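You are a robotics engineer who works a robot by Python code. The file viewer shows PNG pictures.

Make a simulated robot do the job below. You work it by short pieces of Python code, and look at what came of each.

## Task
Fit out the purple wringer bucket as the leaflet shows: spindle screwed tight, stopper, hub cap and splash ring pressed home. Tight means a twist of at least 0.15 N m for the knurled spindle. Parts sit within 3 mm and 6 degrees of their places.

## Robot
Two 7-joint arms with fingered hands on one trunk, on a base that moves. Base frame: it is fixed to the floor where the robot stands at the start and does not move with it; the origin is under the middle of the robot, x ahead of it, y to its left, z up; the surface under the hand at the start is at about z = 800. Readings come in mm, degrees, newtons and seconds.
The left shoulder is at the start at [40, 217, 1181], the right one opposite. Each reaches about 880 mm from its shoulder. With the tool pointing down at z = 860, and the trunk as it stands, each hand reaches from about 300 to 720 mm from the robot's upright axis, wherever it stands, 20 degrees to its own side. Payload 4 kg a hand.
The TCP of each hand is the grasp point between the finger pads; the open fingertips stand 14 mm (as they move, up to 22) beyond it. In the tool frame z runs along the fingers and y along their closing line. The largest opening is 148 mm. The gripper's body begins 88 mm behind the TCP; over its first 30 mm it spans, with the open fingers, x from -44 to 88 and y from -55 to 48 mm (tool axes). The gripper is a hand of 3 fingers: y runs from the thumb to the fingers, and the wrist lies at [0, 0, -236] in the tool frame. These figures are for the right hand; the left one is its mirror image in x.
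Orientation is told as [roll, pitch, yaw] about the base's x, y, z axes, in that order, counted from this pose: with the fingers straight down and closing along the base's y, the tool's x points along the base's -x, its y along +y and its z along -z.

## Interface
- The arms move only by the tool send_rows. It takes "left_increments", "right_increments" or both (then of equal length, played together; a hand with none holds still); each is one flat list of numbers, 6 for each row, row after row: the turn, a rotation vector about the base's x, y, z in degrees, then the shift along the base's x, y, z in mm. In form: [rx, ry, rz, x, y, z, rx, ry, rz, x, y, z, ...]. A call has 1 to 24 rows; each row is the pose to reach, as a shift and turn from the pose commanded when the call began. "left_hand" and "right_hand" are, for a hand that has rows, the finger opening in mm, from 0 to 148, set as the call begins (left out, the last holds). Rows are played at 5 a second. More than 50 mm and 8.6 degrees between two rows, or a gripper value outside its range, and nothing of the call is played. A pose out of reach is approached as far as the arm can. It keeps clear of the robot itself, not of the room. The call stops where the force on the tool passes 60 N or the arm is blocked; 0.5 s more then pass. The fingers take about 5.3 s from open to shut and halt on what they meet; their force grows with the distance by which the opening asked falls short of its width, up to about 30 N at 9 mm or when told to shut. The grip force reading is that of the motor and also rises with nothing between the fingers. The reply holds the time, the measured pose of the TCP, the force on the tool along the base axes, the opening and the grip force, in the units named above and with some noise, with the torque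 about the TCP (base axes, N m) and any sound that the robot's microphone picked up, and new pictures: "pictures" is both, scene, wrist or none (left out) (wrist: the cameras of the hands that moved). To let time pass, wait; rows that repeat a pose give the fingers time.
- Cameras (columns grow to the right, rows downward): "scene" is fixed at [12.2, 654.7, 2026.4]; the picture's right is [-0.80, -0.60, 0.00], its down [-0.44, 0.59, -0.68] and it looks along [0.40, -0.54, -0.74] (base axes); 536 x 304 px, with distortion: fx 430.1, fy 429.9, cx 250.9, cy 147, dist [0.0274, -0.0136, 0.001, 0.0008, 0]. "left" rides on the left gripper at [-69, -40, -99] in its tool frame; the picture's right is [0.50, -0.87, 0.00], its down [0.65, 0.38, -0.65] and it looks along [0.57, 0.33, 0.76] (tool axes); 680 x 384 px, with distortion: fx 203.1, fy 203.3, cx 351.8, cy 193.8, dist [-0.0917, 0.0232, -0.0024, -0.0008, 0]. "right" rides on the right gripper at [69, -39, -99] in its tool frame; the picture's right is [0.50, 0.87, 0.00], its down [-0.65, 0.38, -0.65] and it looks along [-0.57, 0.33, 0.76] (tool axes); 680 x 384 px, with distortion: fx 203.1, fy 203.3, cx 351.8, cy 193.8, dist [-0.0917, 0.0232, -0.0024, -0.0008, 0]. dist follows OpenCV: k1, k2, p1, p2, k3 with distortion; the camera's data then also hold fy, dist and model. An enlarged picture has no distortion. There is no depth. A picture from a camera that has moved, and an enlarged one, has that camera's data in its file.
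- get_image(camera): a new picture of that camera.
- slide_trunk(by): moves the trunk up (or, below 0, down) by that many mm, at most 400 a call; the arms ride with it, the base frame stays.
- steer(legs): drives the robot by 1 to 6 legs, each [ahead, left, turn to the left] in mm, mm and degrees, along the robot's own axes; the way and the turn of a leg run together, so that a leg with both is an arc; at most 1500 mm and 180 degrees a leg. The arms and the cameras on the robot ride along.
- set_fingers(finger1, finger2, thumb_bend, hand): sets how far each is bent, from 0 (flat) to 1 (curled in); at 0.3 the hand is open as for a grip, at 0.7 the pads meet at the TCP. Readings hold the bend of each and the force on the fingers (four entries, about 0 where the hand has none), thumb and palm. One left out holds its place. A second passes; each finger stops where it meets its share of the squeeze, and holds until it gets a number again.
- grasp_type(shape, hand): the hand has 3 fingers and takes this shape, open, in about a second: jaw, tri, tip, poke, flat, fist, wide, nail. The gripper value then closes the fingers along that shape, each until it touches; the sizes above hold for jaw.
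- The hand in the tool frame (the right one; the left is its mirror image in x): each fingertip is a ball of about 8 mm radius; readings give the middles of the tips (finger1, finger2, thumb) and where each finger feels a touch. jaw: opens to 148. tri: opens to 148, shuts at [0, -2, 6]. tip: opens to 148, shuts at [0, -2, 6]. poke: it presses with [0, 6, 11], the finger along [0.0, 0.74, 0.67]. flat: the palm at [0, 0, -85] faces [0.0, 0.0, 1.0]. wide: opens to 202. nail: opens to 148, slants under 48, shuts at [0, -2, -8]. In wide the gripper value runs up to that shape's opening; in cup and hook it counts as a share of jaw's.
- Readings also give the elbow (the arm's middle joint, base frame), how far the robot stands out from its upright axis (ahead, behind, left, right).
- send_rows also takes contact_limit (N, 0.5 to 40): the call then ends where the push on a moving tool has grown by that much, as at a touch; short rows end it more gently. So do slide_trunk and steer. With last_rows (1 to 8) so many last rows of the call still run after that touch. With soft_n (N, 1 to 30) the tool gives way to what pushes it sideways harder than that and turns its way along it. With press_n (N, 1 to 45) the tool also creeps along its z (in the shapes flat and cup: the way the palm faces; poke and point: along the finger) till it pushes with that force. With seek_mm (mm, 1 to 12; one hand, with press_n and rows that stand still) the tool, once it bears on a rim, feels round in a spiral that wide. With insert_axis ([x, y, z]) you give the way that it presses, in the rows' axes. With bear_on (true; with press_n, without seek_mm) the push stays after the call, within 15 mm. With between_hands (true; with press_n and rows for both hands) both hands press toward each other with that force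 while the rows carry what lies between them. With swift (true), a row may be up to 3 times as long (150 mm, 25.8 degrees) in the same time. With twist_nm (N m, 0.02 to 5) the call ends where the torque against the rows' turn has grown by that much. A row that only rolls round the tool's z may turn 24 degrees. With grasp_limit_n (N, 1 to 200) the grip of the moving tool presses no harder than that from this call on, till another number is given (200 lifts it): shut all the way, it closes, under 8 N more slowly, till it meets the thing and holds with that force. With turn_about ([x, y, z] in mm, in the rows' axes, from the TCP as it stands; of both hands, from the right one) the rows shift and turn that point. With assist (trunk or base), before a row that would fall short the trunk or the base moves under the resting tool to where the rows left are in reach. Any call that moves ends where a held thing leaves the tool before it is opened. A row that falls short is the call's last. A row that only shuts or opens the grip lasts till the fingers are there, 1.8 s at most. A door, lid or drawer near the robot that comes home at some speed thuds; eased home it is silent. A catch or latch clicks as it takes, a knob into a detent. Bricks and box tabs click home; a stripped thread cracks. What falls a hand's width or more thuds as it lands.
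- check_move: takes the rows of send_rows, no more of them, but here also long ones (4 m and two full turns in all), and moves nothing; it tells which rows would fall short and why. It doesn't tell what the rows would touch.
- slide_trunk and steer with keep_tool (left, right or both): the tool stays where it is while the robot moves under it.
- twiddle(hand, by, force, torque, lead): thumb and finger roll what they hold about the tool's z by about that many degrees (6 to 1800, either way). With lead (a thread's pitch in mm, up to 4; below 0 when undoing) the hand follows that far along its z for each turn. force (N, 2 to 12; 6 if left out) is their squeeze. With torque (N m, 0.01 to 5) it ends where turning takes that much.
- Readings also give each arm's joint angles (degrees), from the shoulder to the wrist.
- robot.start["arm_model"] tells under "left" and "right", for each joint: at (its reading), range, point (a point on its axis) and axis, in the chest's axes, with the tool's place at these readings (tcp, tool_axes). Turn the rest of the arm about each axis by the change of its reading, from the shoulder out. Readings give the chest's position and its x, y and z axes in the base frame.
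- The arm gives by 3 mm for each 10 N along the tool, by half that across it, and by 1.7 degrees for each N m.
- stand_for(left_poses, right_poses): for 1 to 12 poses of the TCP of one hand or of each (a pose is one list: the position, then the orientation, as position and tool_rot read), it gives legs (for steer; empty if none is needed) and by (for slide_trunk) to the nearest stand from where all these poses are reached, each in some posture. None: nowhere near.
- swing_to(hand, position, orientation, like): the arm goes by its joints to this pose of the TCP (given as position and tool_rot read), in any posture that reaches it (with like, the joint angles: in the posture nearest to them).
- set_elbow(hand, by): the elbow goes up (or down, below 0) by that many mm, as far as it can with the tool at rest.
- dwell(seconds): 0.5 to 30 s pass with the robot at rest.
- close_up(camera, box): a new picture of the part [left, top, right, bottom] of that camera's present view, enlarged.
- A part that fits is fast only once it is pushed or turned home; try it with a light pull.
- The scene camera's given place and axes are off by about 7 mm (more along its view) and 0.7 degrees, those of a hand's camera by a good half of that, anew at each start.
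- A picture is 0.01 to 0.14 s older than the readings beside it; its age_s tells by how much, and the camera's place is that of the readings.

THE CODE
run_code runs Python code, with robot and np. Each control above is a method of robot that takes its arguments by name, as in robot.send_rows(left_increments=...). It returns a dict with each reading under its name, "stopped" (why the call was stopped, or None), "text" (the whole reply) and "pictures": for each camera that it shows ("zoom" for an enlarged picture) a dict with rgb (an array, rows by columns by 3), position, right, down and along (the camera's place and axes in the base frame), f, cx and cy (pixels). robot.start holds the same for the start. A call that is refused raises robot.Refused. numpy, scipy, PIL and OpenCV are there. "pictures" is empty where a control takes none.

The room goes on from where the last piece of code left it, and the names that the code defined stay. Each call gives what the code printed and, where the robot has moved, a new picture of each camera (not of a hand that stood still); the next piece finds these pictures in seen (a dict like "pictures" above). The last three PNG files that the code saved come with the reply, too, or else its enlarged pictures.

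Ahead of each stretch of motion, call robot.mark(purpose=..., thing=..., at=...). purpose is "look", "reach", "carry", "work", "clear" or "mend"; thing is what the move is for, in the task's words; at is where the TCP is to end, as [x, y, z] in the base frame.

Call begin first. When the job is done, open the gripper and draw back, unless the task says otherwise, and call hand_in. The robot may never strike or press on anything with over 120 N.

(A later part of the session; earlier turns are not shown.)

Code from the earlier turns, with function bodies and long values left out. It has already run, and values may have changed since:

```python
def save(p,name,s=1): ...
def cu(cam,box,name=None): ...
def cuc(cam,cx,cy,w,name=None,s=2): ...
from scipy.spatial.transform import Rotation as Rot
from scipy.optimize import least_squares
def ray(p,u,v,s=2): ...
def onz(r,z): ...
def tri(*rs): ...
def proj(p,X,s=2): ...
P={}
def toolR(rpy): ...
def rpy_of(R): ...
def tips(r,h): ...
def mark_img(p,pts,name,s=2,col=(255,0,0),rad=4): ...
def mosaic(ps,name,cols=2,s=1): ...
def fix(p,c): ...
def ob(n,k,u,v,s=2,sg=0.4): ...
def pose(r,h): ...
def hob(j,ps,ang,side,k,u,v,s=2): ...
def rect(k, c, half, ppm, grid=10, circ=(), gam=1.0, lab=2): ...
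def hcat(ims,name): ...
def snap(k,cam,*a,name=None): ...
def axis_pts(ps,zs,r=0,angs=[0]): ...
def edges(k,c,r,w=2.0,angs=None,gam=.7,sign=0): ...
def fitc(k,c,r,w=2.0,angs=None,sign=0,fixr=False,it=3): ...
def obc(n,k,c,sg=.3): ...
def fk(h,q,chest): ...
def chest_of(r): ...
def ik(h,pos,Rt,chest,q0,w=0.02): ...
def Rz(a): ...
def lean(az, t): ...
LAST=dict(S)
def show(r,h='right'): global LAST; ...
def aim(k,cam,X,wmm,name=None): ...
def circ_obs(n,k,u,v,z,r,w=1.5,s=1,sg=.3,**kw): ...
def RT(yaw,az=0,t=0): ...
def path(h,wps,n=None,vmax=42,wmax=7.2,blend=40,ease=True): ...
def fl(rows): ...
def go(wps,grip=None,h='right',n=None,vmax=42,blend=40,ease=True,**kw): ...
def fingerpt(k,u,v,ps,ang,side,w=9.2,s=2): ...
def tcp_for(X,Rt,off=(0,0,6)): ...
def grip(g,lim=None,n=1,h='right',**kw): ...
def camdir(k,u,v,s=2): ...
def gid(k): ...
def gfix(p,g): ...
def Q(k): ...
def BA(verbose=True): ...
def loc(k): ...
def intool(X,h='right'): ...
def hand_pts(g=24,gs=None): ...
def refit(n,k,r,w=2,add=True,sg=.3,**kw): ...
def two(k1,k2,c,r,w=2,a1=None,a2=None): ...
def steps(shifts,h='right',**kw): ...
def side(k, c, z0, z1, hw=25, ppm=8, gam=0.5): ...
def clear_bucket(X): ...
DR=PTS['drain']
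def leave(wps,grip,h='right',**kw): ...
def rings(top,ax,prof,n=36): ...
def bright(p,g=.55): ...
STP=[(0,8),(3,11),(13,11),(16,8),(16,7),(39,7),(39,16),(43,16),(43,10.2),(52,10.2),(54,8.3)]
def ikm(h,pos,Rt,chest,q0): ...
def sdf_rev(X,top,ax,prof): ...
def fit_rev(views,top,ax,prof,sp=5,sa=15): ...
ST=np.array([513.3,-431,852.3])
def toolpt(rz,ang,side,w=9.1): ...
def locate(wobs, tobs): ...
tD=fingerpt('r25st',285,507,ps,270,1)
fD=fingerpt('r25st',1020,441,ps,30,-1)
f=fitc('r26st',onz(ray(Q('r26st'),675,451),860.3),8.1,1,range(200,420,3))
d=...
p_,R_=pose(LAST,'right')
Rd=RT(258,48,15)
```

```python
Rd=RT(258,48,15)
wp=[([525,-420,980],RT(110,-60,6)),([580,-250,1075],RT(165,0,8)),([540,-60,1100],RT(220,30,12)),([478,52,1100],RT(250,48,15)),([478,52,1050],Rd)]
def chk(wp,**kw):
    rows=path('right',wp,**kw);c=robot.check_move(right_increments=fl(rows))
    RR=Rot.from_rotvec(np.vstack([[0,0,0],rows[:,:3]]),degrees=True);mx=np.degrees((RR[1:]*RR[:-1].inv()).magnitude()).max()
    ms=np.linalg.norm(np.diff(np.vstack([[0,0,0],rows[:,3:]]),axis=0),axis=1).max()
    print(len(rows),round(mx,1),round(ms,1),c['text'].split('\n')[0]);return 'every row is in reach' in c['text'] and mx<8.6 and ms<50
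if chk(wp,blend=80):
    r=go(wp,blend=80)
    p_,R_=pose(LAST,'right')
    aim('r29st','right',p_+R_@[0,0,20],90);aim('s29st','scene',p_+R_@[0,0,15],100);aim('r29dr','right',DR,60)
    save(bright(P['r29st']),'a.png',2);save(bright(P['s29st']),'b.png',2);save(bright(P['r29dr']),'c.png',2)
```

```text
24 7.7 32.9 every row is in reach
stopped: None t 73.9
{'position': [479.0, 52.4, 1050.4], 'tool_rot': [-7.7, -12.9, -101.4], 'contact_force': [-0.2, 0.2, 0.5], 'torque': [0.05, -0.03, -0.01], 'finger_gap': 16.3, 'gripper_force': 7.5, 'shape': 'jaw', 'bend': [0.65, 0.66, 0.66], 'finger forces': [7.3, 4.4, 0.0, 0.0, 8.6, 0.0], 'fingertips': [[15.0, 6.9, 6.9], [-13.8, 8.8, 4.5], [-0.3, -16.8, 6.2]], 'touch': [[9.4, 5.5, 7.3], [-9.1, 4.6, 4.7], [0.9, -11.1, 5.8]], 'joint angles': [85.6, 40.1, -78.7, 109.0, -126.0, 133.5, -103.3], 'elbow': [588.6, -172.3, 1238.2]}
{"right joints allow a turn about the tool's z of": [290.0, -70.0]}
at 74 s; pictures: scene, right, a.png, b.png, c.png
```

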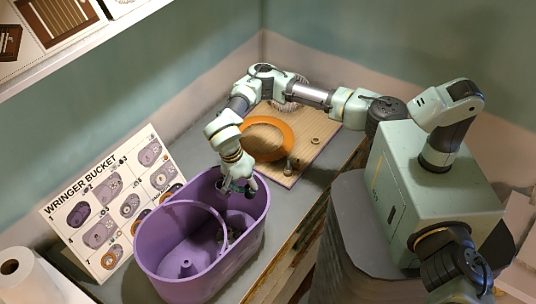

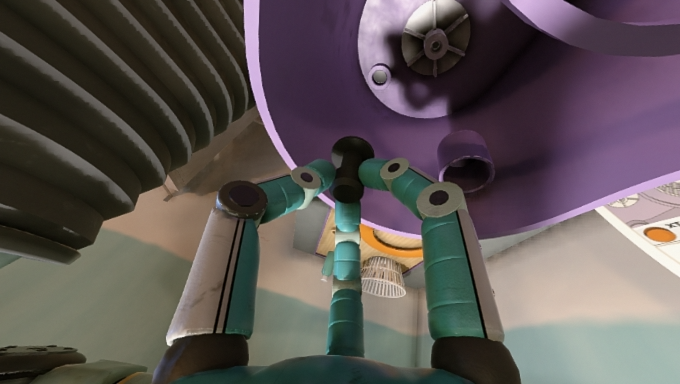

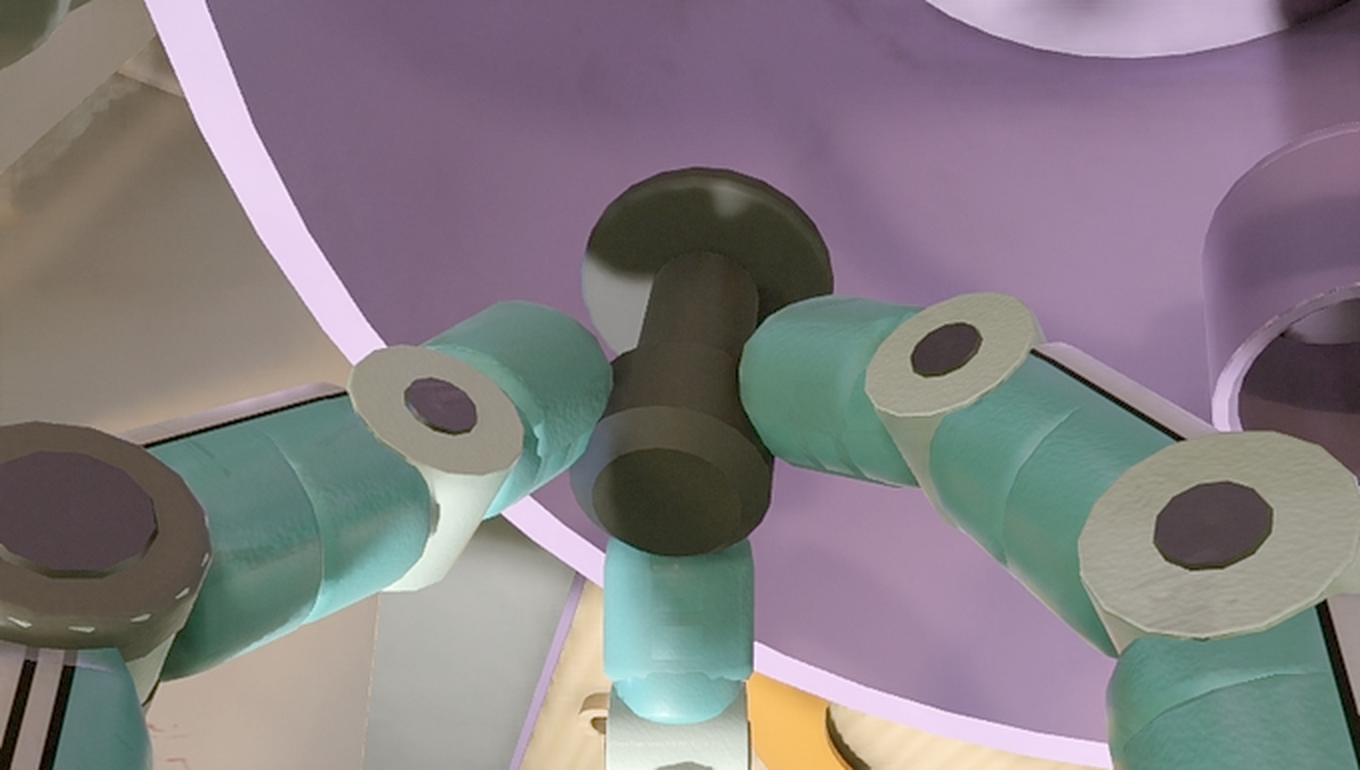

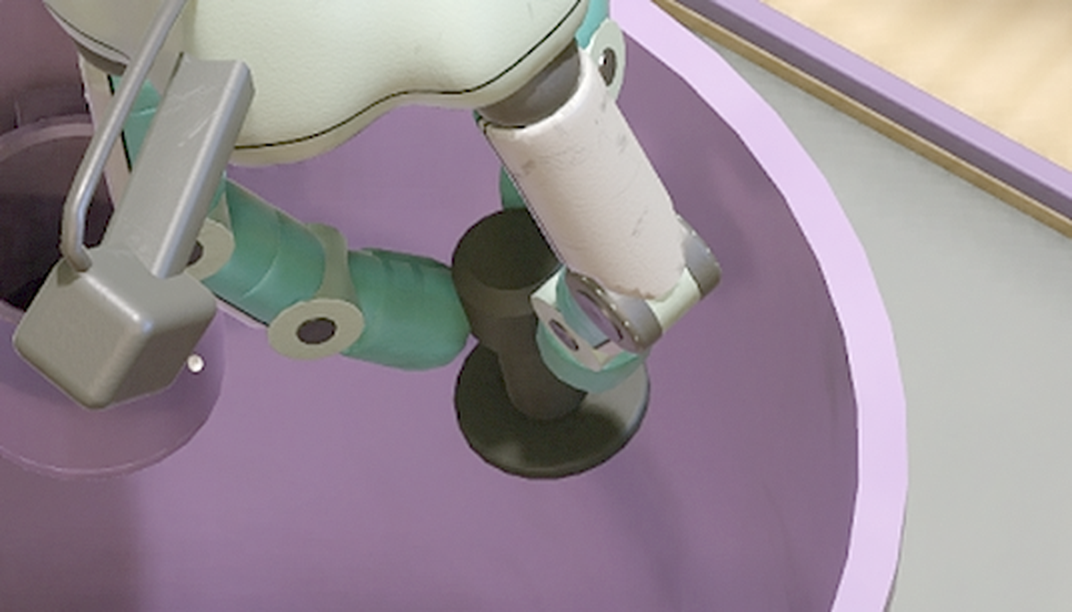

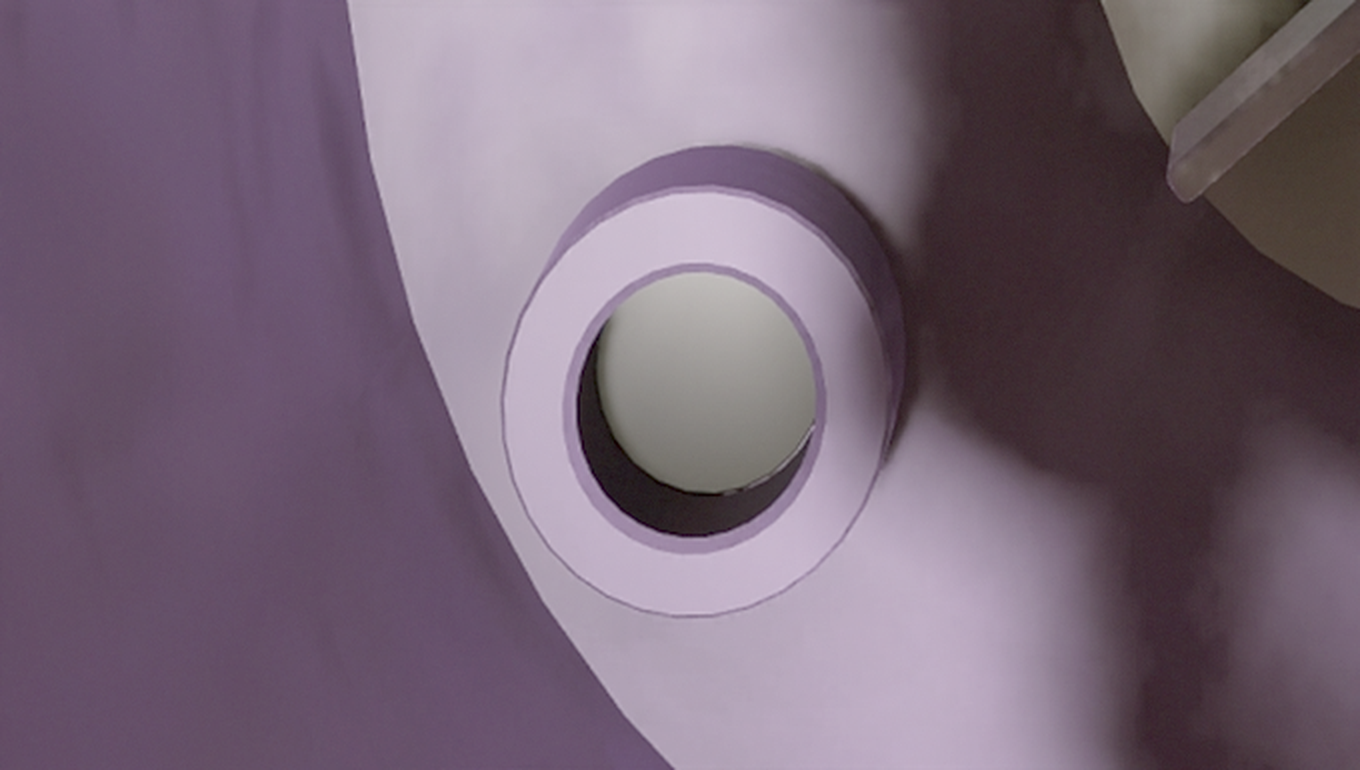

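```python
refit('drain','r29dr',16.5,2);print(fitc('r29dr',DR,11.3,.6),fitc('r29dr',DR,10.2,.5))
sr=[(583,270),(590,232),(620,195),(660,174),(702,167),(750,176),(795,204),(825,248),(833,283),(572,480),(590,522),(625,547),(675,556),(725,545),(760,513),(772,480),(646,310),(757,300)]
ss=[(452,268),(465,230),(510,210),(455,398),(465,437),(495,466),(542,479),(600,465),(635,435),(650,398),(506,385)]
t1,a1=fit_rev([('r29st',sr),('s29st',ss)],p_+R_@[-1,-.5,-2],R_@[-.1,-.06,-1]/1.007,STP);print(intool(t1),intool(t1-8*a1),intool(t1-54*a1))
t2,a2=fit_rev([('r29st',sr)],p_+R_@[-1,-.5,-2],R_@[-.1,-.06,-1]/1.007,STP,sp=2);print(intool(t2),intool(t2-8*a2),intool(t2-54*a2))
mark_img(bright(Q('r29st')),rings(t1,a1,STP),'a.png',rad=1);mark_img(bright(Q('s29st')),rings(t1,a1,STP),'b.png',rad=1)
ps=pose(LAST,'right');fD=fingerpt('r29st',945,349,ps,30,-1);print(fD,fingerpt('r29st',1213,524,ps,30,-1),fingerpt('r29st',70,512,ps,270,1,10.5))
print(locate([],[(toolpt(fD,30,-1),'s29st',316,330)]))
```

```text
drain r29dr (array([471.5,  41.7, 820.4]), 16.49, 0.04, 90) [ 2.3 -0.4  0. ]
(array([469.4,  42.4, 820.4]), 11.53, 0.21, 53) (array([469.4,  42.1, 820.4]), 10.16, 0.21, 47)
res [ 0.   0.5  0.2  0.2  0.3  0.3  0.3  0.4  0.8 -0.2  0.3  0.4  0.1 -0.1 -0.4  0.2 -2.1 -3.1 -0.   0.7  0.1  0.1 -0.1 -0.5 -0.7 -0.6 -0.2  0.3 -2.2]
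top [ 478.    52.9 1052.5] end [472.7  47.4 999.1] tilt 8.2 az 46
[-0.2 -1.4 -2. ] [ 0.6 -0.9  6. ] [ 5.5  1.7 51.6]
res [ 0.   0.4 -0.1 -0.1  0.   0.  -0.   0.2  0.7 -0.3  0.1  0.2 -0.1 -0.2 -0.3  0.3 -2.  -2.9]
top [ 477.9   52.4 1052.6] end [472.6  48.3 999. ] tilt 7.3 az 38
[-0.7 -1.4 -2. ] [ 0.4 -1.   6. ] [ 6.3  1.4 51.5]
[33.6 -8.5] [ 47.4 -39.4] [ 49.5 -40.6]
[-0.1 -0.9  0.5]
[-0.1 -0.9  0.5]
at 74 s; pictures: a.png, b.png
```

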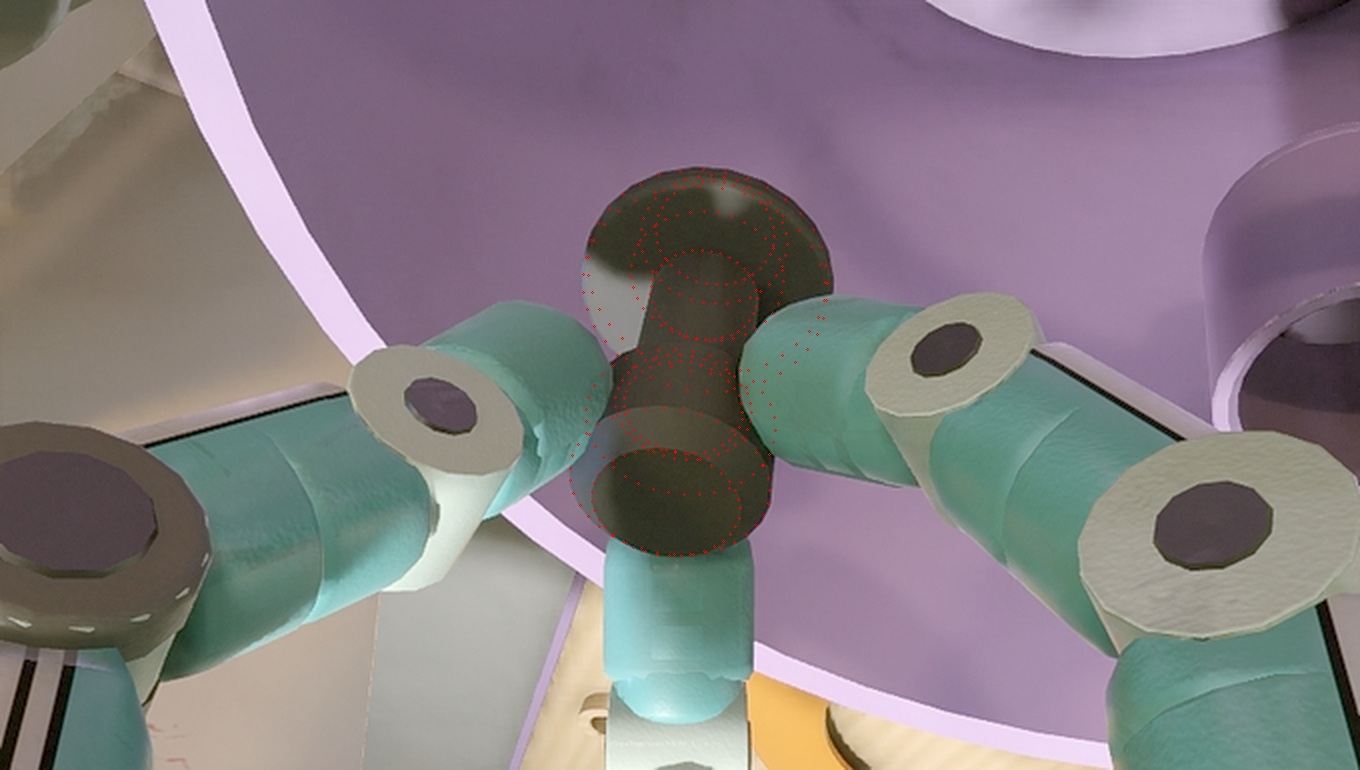

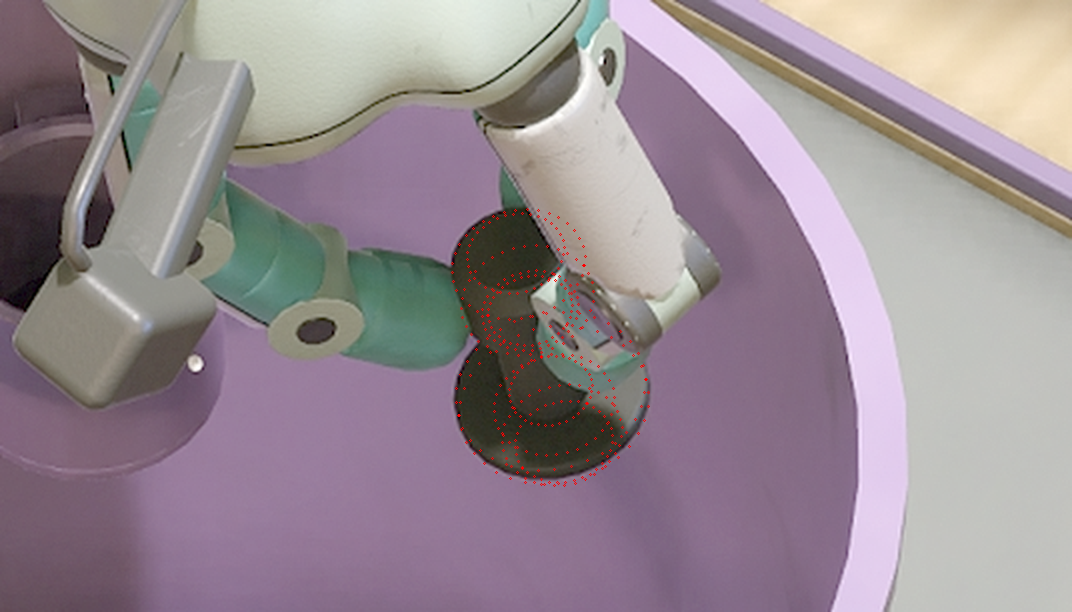

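```python
offE=np.array([5.9,1.55,51.5]);Rd=RT(258,48,14)
td=tcp_for(DR+[1,0.5,9],Rd,offE);print(td)
wp=[([td[0]+2.5,td[1]-1,950],Rd),([td[0]+1.5,td[1]-2,905],Rd),(td,Rd)]
rows=path('right',wp,vmax=18,blend=15);p_,R_=pose(LAST,'right')
cl=np.array([clear_bucket(hand_pts(20)@(Rot.from_rotvec(x[:3],degrees=True).as_matrix()@R_).T+p_+x[3:]) for x in rows]);print(cl.T)
if cl.min()>4 and chk(wp,vmax=18,blend=15):
    r=go(wp,vmax=18,blend=15)
    aim('r30st','right',DR+[0,0,22],90);save(bright(P['r30st']),'a.png',2)
    aim('s30','scene',DR+[20,30,110],200,'b.png');aim('r30imp','right',[517.2,107.8,849],60,'c.png')
```

```text
[475.9  46.6 880.7]
[[ 41.7  35.   27.2  21.7  18.5  14.9  12.5  10.5   8.7   7.6   7.3   7.3]
 [ 70.5  65.3  57.8  52.4  36.5  21.9  13.7  10.7   7.2   7.2  13.8  18.8]
 [ 79.8  72.2  61.7  52.7  47.8  43.9  41.1  33.7  21.1  17.8  16.9  17.3]
 [186.4 175.4 158.9 142.6 126.4 110.5  94.8  79.4  64.7  50.4  40.8  35.9]]
12 0.2 17.0 every row is in reach
stopped: None t 76.7
{'position': [476.9, 46.4, 880.4], 'tool_rot': [-7.2, -12.4, -101.0], 'contact_force': [-0.2, 0.2, 0.0], 'torque': [-0.03, 0.05, 0.0], 'finger_gap': 16.3, 'gripper_force': 7.8, 'shape': 'jaw', 'bend': [0.65, 0.66, 0.66], 'finger forces': [7.3, 4.5, 0.0, 0.0, 8.6, 0.0], 'fingertips': [[15.0, 6.9, 6.9], [-13.8, 8.8, 4.5], [-0.3, -16.8, 6.2]], 'touch': [[9.4, 4.4, 7.0], [-9.3, 4.5, 5.1], [0.0, -11.8, 5.9]], 'joint angles': [65.2, 39.6, -81.2, 105.9, -137.6, 117.5, -100.0], 'elbow': [567.4, -186.9, 1129.1]}
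{"right joints allow a turn about the tool's z of": [290.0, -80.0]}
at 77 s; pictures: scene, right, a.png, b.png, c.png
```

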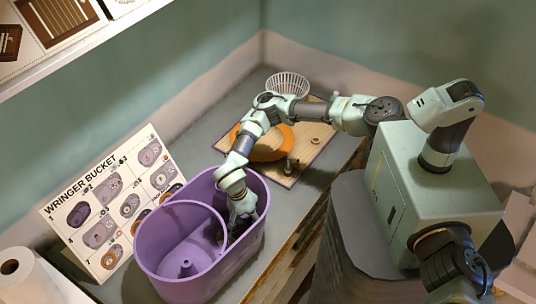

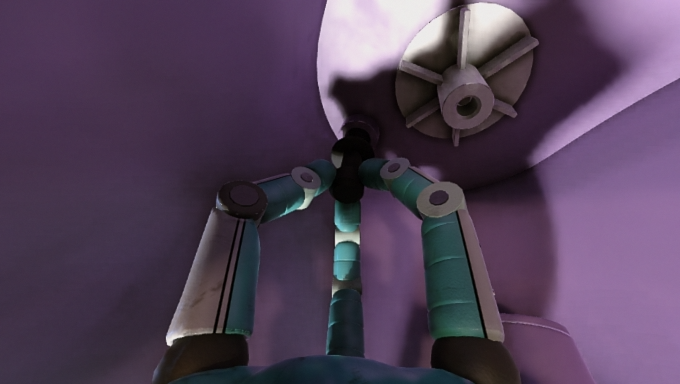

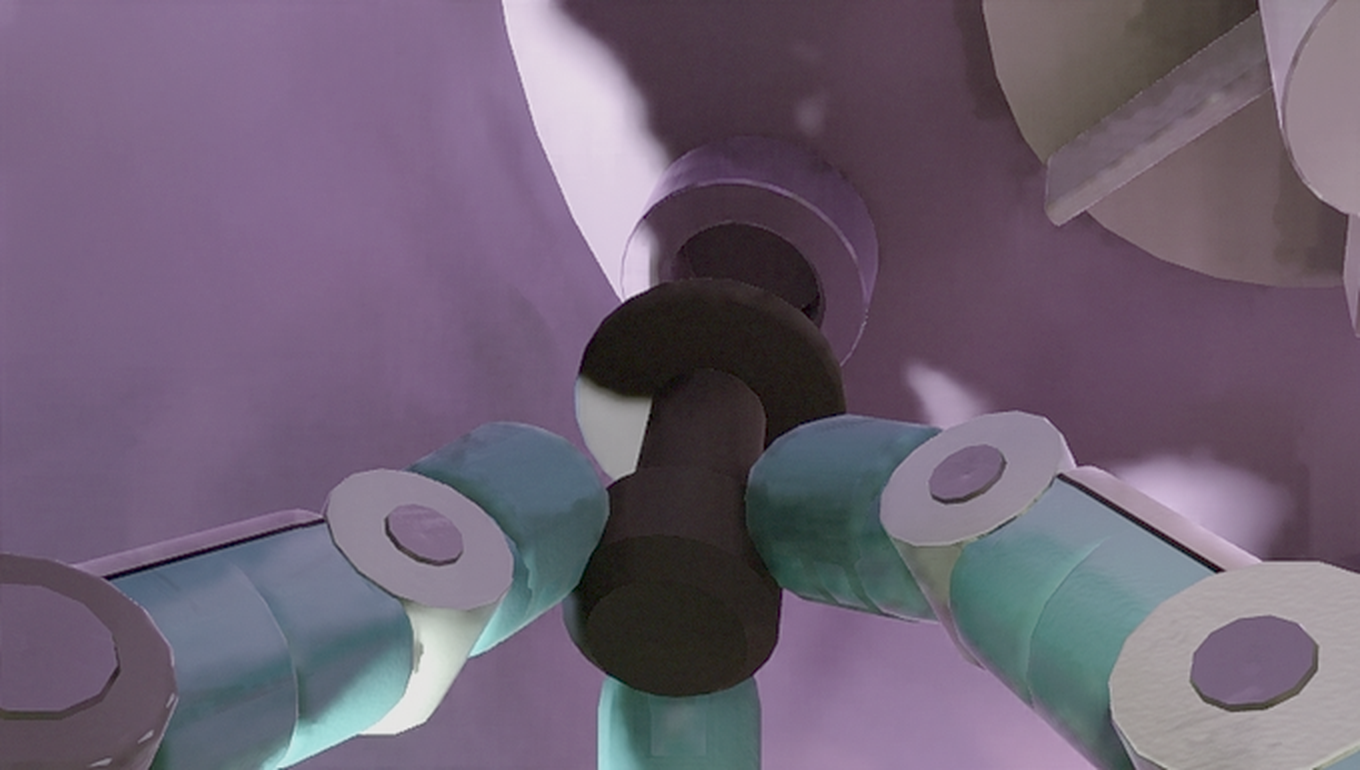

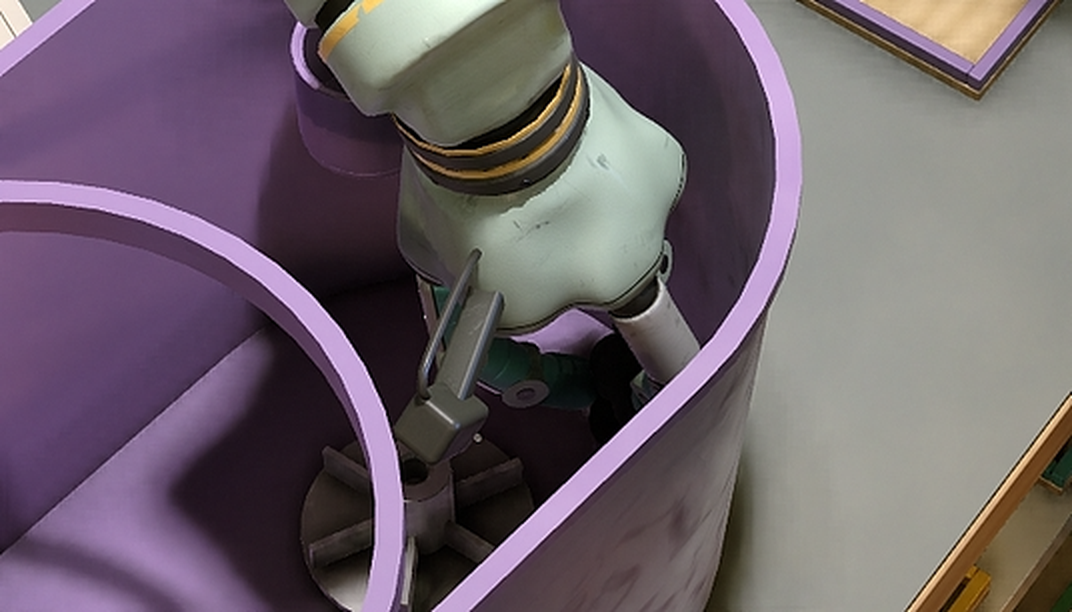

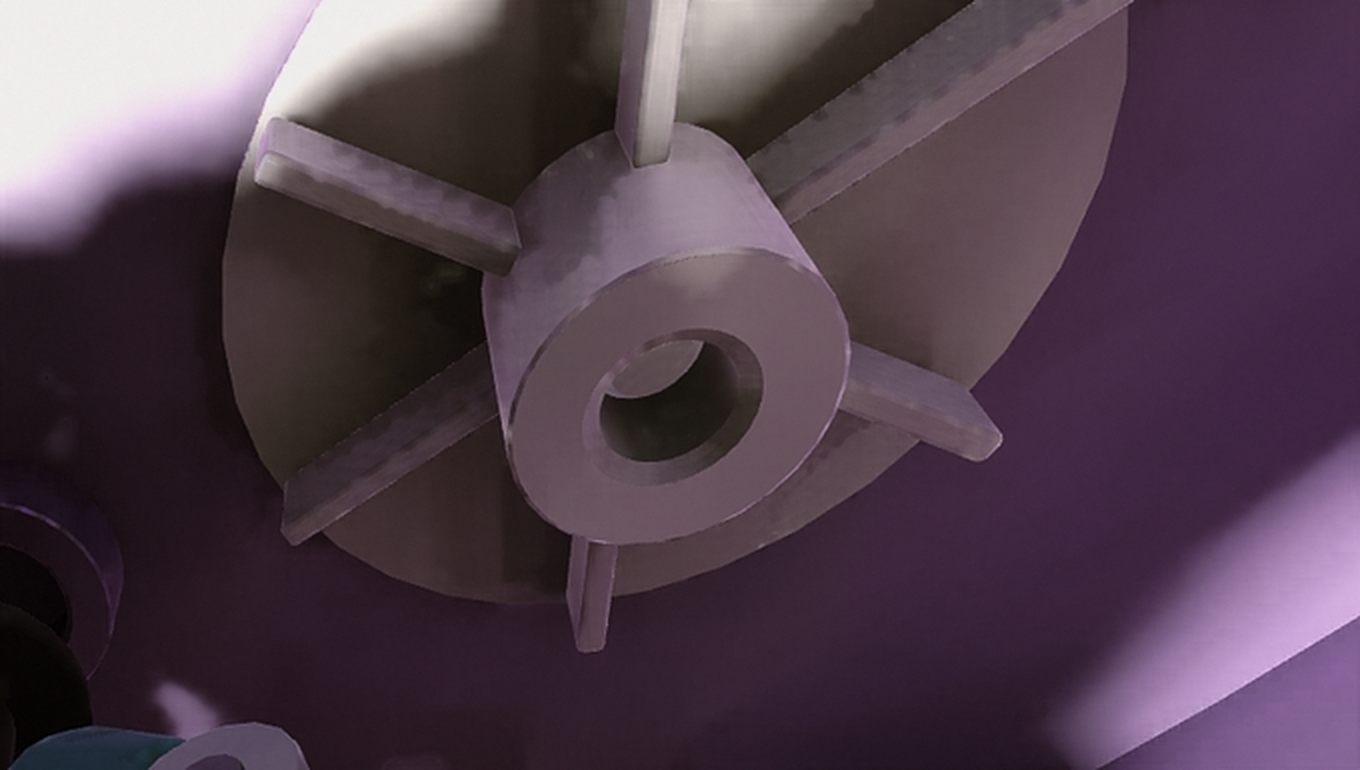

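```python
def circ_pts(k,pts,z,r=None,s=2):
    E=np.array([onz(ray(Q(k),u,v,s),z)[:2] for u,v in pts])
    so=least_squares(lambda x:np.hypot(*(E-x[:2]).T)-(r if r else x[2]),list(E.mean(0))+[10.]) if r is None else least_squares(lambda x:np.hypot(*(E-x).T)-r,circ_pts(k,pts,z,None,s)[0][:2])
    return np.r_[so.x[:2],z],(r or round(so.x[2],2)),round(float(np.std(so.fun)),2)
dp=[(623,290),(631,240),(665,201),(700,186),(735,182),(780,191),(820,215),(850,250),(867,295),(862,335),(845,360)]
print(circ_pts('r30st',dp,DR[2]),circ_pts('r30st',dp,DR[2],16.65))
hp=[(675,256),(695,233),(735,222),(775,232),(805,258),(823,295)]
print(circ_pts('r30st',hp,DR[2],11.2),fitc('r30imp',[517.2,107.8,849.3],12.8,3))
p_,R_=pose(LAST,'right')
t2,a2=fit_rev([('r30st',[(575,400),(585,350),(620,308),(665,284),(705,278),(755,287),(800,316),(830,358),(845,405),(565,610),(580,655),(620,685),(675,696),(730,685),(768,650),(780,610)])],p_+R_@[-.5,-1.4,-2],R_@[-.118,-.055,-.99],STP,sp=1);print(intool(t2-54*a2))
print(p_+R_@offE)
```

```text
(array([472.3,  43. , 820.4]), np.float64(16.49), 0.1) (array([472.3,  42.8, 820.4]), 16.65, 0.13)
(array([472.4,  42.6, 820.4]), 11.2, 0.28) (array([519.1, 108.3, 849.3]), 12.83, 0.06, 88)
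res [ 0.1  0.2 -0.2 -0.1  0.   0.1 -0.1 -0.2  0.6 -0.4  0.1  0.2 -0.1 -0.1 -0.3  0.1]
top [476.2  45.7 883.1] end [471.6  41.1 829.5] tilt 7.6 az 44
[ 4.9  2.2 51.1]
[471.1  42.2 829. ]
at 77 s; pictures: none, as the robot has not moved
```

```python
r=steps([[.7,1.0,-z] for z in (3,6,8,10,12,14,16,18,20)],contact_limit=4)
aim('r31st','right',DR+[0,0,15],80);save(bright(P['r31st'],.45),'a.png',2)
```

```text
stopped: None t 78.9
{'position': [475.3, 47.2, 860.5], 'tool_rot': [-7.2, -12.4, -100.9], 'contact_force': [-1.0, -1.1, 0.5], 'torque': [-0.03, 0.04, 0.01], 'finger_gap': 16.3, 'gripper_force': 6.9, 'shape': 'jaw', 'bend': [0.65, 0.66, 0.66], 'finger forces': [6.8, 4.7, 0.1, 0.0, 8.9, 0.0], 'fingertips': [[15.0, 6.9, 6.9], [-13.8, 8.8, 4.5], [-0.3, -16.8, 6.2]], 'touch': [[9.8, 5.6, 7.4], [-9.1, 5.4, 5.2], [1.0, -10.3, 6.5]], 'joint angles': [63.4, 38.8, -81.8, 103.9, -138.3, 115.3, -100.0], 'elbow': [561.0, -187.0, 1122.1]}
{"right joints allow a turn about the tool's z of": [290.0, -80.0]}
at 79 s; pictures: scene, right, a.png
```

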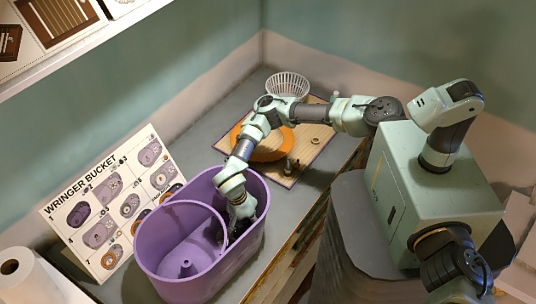

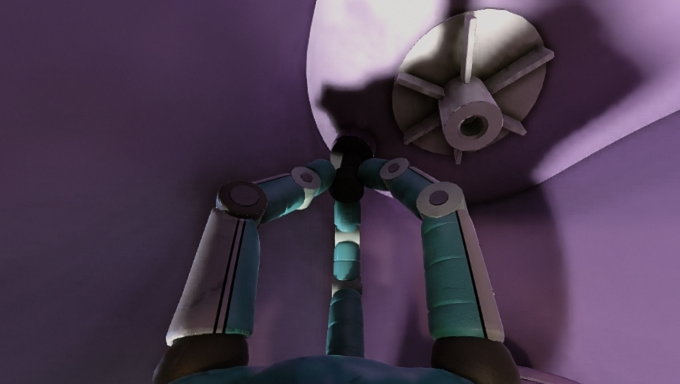

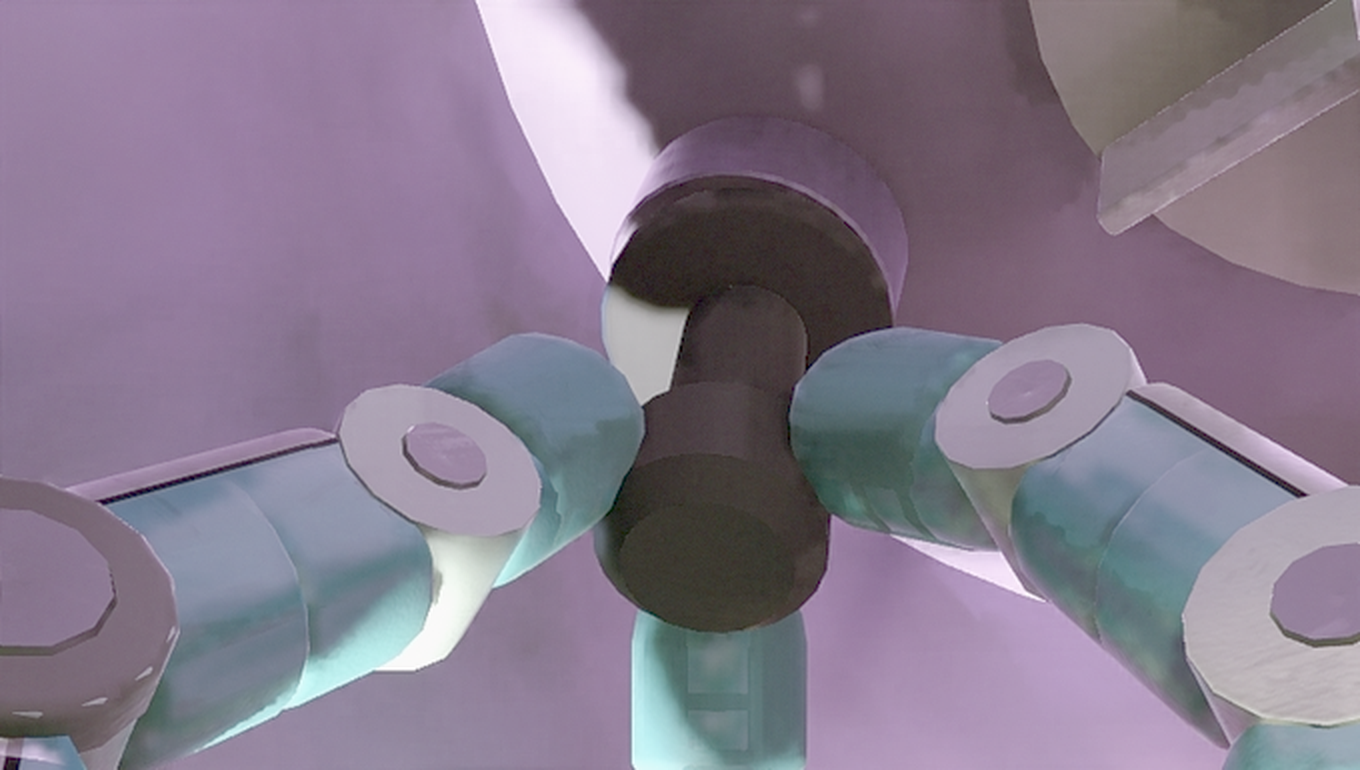

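```python
robot.mark(purpose='work',thing='stopper',at=[477,50,877])
rv=np.array([-np.sin(np.radians(48)),np.cos(np.radians(48)),0])
r=steps([[0]*6]+[list(rv*a)+[-s*.67,-s*.74,z] for a,s,z in((.5,0,3),(1,.5,9),(1,1,16),(1,1,22),(1,1,25))],right_hand=28)
aim('r32st','right',DR+[0,0,22],80);save(bright(P['r32st'],.45),'a.png',2);aim('s32st','scene',DR+[0,0,45],90);save(bright(P['s32st'],.45),'b.png',2)
```

```text
stopped: None t 81.3
{'position': [474.7, 46.4, 884.4], 'tool_rot': [-7.6, -13.0, -100.8], 'contact_force': [0.0, -1.1, 0.5], 'torque': [-0.02, -0.01, 0.01], 'finger_gap': 28.6, 'gripper_force': 0.0, 'shape': 'jaw', 'bend': [0.62, 0.63, 0.62], 'finger forces': [0.1, 0.1, 0.1, 0.0, 0.0, 0.1], 'fingertips': [[18.8, 10.9, 6.5], [-19.2, 11.2, 6.0], [-0.1, -21.3, 6.2]], 'joint angles': [66.3, 39.4, -81.7, 105.6, -136.3, 117.8, -100.1], 'elbow': [568.3, -185.7, 1133.1]}
{"right joints allow a turn about the tool's z of": [290.0, -80.0]}
at 81 s; pictures: scene, right, a.png, b.png
```

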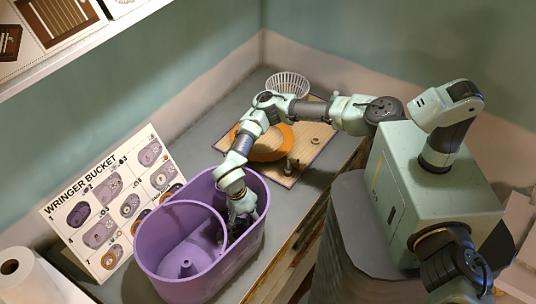

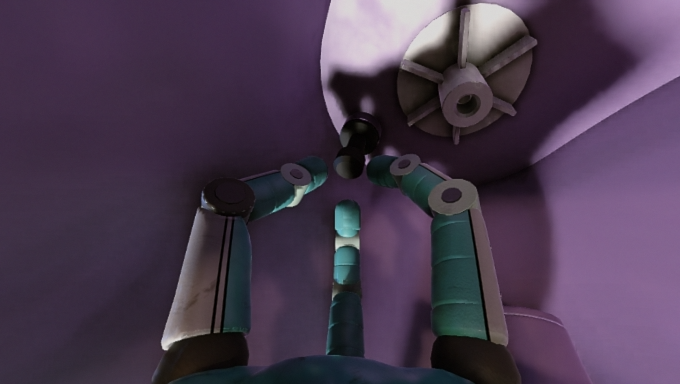

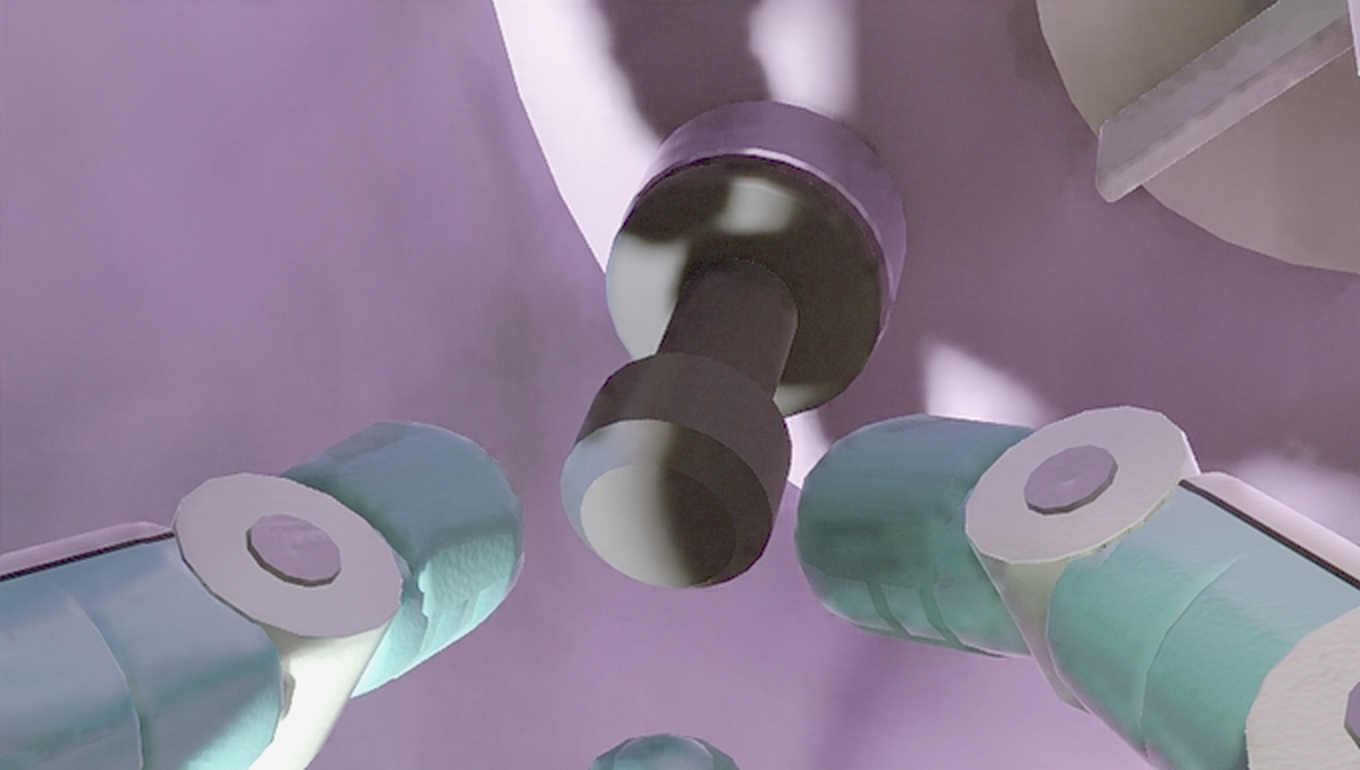

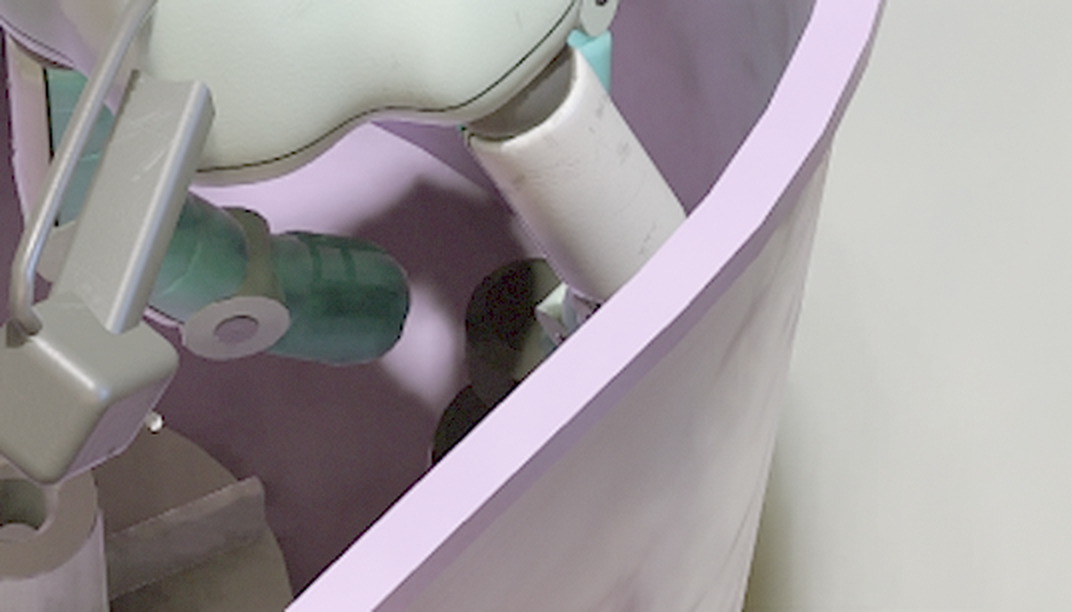

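```python
p_,R_=pose(LAST,'right')
tp=circ_pts('r32st',[(580,510),(592,480),(620,465),(650,464),(600,557),(640,582),(680,588),(720,572),(737,540),(720,500)],863.4);print(tp)
print(circ_pts('r32st',[(635,197),(680,160),(735,148),(790,155),(845,185),(880,230),(897,290)],DR[2],16.5))
t2,a2=fit_rev([('r32st',[(607,280),(615,330),(622,225),(680,167),(740,154),(800,168),(850,205),(888,285),(875,355),(830,402),(562,495),(580,440),(790,470),(765,550),(690,588),(610,565)])],tp[0],np.array([0,0,1.]),STP,sp=3)
Rp=RT(258,48,12.5)
tt=tcp_for(tp[0]+[4*.67,4*.74,14],Rp,(0,0,6));print(tt-p_)
if np.linalg.norm(tt-p_)<6:
    r=go([(tt,Rp)],grip=0,n=6,grasp_limit_n=200)
    r=steps([[0,0,-z] for z in (2,4,6,8,10,12,14,16,18,20)],contact_limit=25)
    aim('r33st','right',DR+[0,0,22],80);save(bright(P['r33st'],.45),'a.png',2)
```

```text
(array([471.7,  42.7, 863.4]), np.float64(8.0), 0.08)
(array([472.4,  43.8, 820.4]), 16.5, 0.11)
res [ 0.   0.3  0.1  0.   0.1  0.1 -0.   0.2  0.3  0.1 -0.1 -0.6 -0.4 -0.3 -0.   0.1]
top [471.8  44.3 864.5] end [472.2  43.7 810.5] tilt 0.8 az 123
[ 0.6  0.2 -1.1]
stopped: None t 82.9
{'position': [475.8, 47.0, 883.7], 'tool_rot': [-6.6, -11.2, -101.4], 'contact_force': [0.2, -0.1, -0.2], 'torque': [0.02, 0.0, -0.02], 'finger_gap': 0.0, 'gripper_force': 2.9, 'shape': 'jaw', 'bend': [0.7, 0.7, 0.7], 'finger forces': [0.0, 0.1, 0.0, 0.0, 0.1, 0.0], 'fingertips': [[6.0, 3.8, 6.6], [-7.1, 4.5, 5.8], [0.5, -7.0, 6.2]], 'joint angles': [65.6, 40.2, -81.2, 107.4, -137.6, 116.5, -98.3], 'elbow': [569.5, -190.4, 1131.5]}
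{"right joints allow a turn about the tool's z of": [290.0, -80.0]}
stopped: stopped in row 10 (right hand): the force on the tool changed by as much as was asked; the commanded pose now lies on the row's line, as far along as the tool got t 85.7
{'position': [477.6, 47.1, 875.1], 'tool_rot': [-6.7, -11.3, -101.5], 'contact_force': [0.1, -1.8, 5.4], 'torque': [-0.06, 0.01, -0.03], 'finger_gap': 0.0, 'gripper_force': 6.8, 'shape': 'jaw', 'bend': [0.7, 0.7, 0.7], 'finger forces': [0.0, 9.7, 0.0, 0.1, 0.1, 0.0], 'fingertips': [[4.6, 3.9, 6.4], [-6.8, 3.0, 6.6], [-0.1, -7.2, 6.4]], 'touch': [None, [-3.1, 2.5, 9.4], None], 'joint angles': [65.0, 40.0, -81.8, 106.3, -137.7, 115.3, -98.4], 'elbow': [565.7, -188.7, 1129.7]}
{"right joints allow a turn about the tool's z of": [290.0, -90.0], 'heard': 'snap', 'stopped in row 10 (right hand)': "the force on the tool changed by as much as was asked; the commanded pose now lies on the row's line, as far along as the tool got"}
at 86 s; pictures: scene, right, a.png
```

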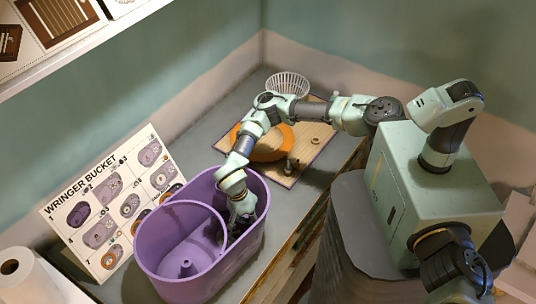

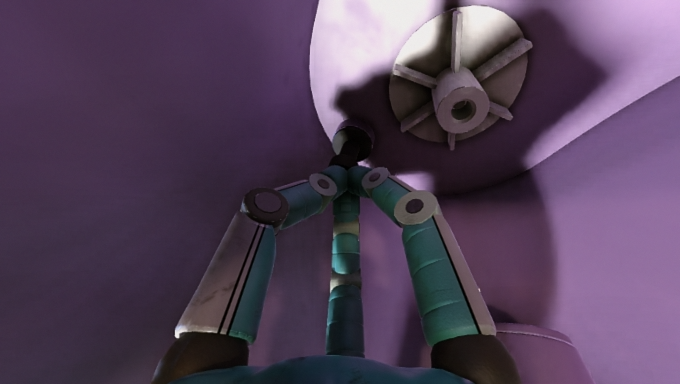

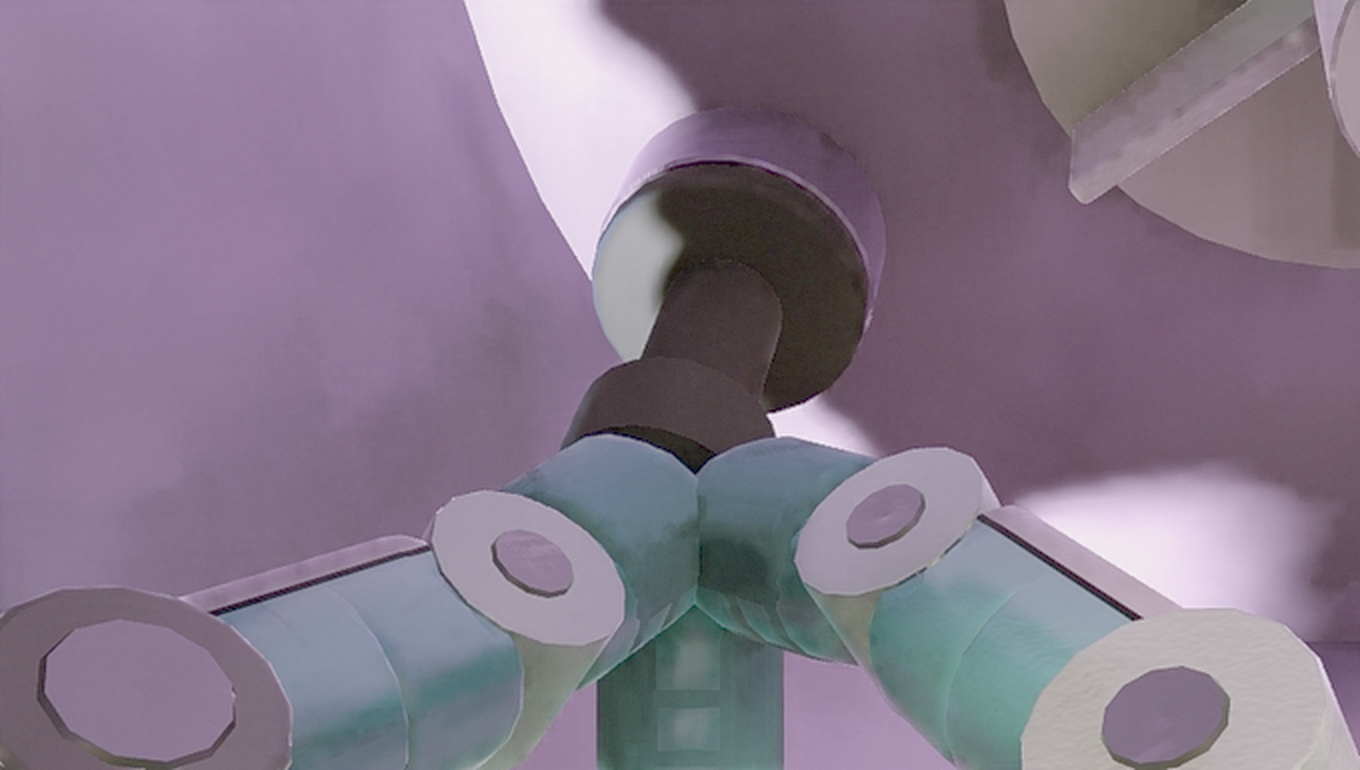

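```python
Rq=RT(258,48,17);u48=np.array([.669,.743,0])
print([clear_bucket((hand_pts(28)-[0,0,6])@RT(258,48,t).T+np.array([DR[0],DR[1],855.5])+s*u48) for t,s in((14,5.5),(17,3.5))])
K=np.array([472,43.7,855.5])
r=go([(tcp_for(K+3.5*u48+[0,0,24],Rq),Rq)],n=4)
r=grip(28)
aim('r34st','right',DR+[0,0,22],80);save(bright(P['r34st'],.45),'a.png',2)
print(fitc('r34st',K+[0,0,8.3],8,2))
```

```text
[array([ 1.7, 36.1, 17.2, 17.6]), array([ 2.6, 28.4, 15.2, 17.3])]
stopped: None t 87.1
{'position': [473.3, 47.8, 883.6], 'tool_rot': [-8.7, -14.5, -101.1], 'contact_force': [0.0, -0.1, 0.8], 'torque': [0.01, 0.03, -0.01], 'finger_gap': 0.0, 'gripper_force': 3.6, 'shape': 'jaw', 'bend': [0.7, 0.7, 0.7], 'finger forces': [0.1, 0.0, 0.0, 0.1, 0.0, 0.0], 'fingertips': [[6.5, 4.9, 6.7], [-6.5, 3.3, 6.5], [-0.1, -7.2, 6.4]], 'joint angles': [66.8, 38.8, -82.5, 103.8, -134.7, 117.8, -100.6], 'elbow': [569.0, -180.8, 1136.7]}
{"right joints allow a turn about the tool's z of": [290.0, -80.0]}
stopped: None t 88.2
{'position': [473.4, 47.9, 883.6], 'tool_rot': [-8.7, -14.5, -101.1], 'contact_force': [-0.3, 0.2, 0.7], 'mean force': [-0.19, 0.03, 0.0], 'torque': [0.02, -0.01, 0.01], 'finger_gap': 28.0, 'gripper_force': 0.0, 'shape': 'jaw', 'bend': [0.62, 0.62, 0.62], 'finger forces': [0.0, 0.0, 0.0, 0.1, 0.0, 0.0], 'fingertips': [[19.0, 11.2, 5.8], [-18.6, 11.9, 6.4], [-0.2, -22.3, 5.9]], 'joint angles': [66.8, 38.8, -82.5, 103.8, -134.7, 117.8, -100.6], 'elbow': [569.0, -180.8, 1136.7]}
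{'left_mean force': [0.11, -0.05, 0.1], "right joints allow a turn about the tool's z of": [290.0, -80.0]}
(array([471.5,  43.7, 863.8]), 7.78, 0.04, 84)
at 88 s; pictures: scene, right, a.png
```

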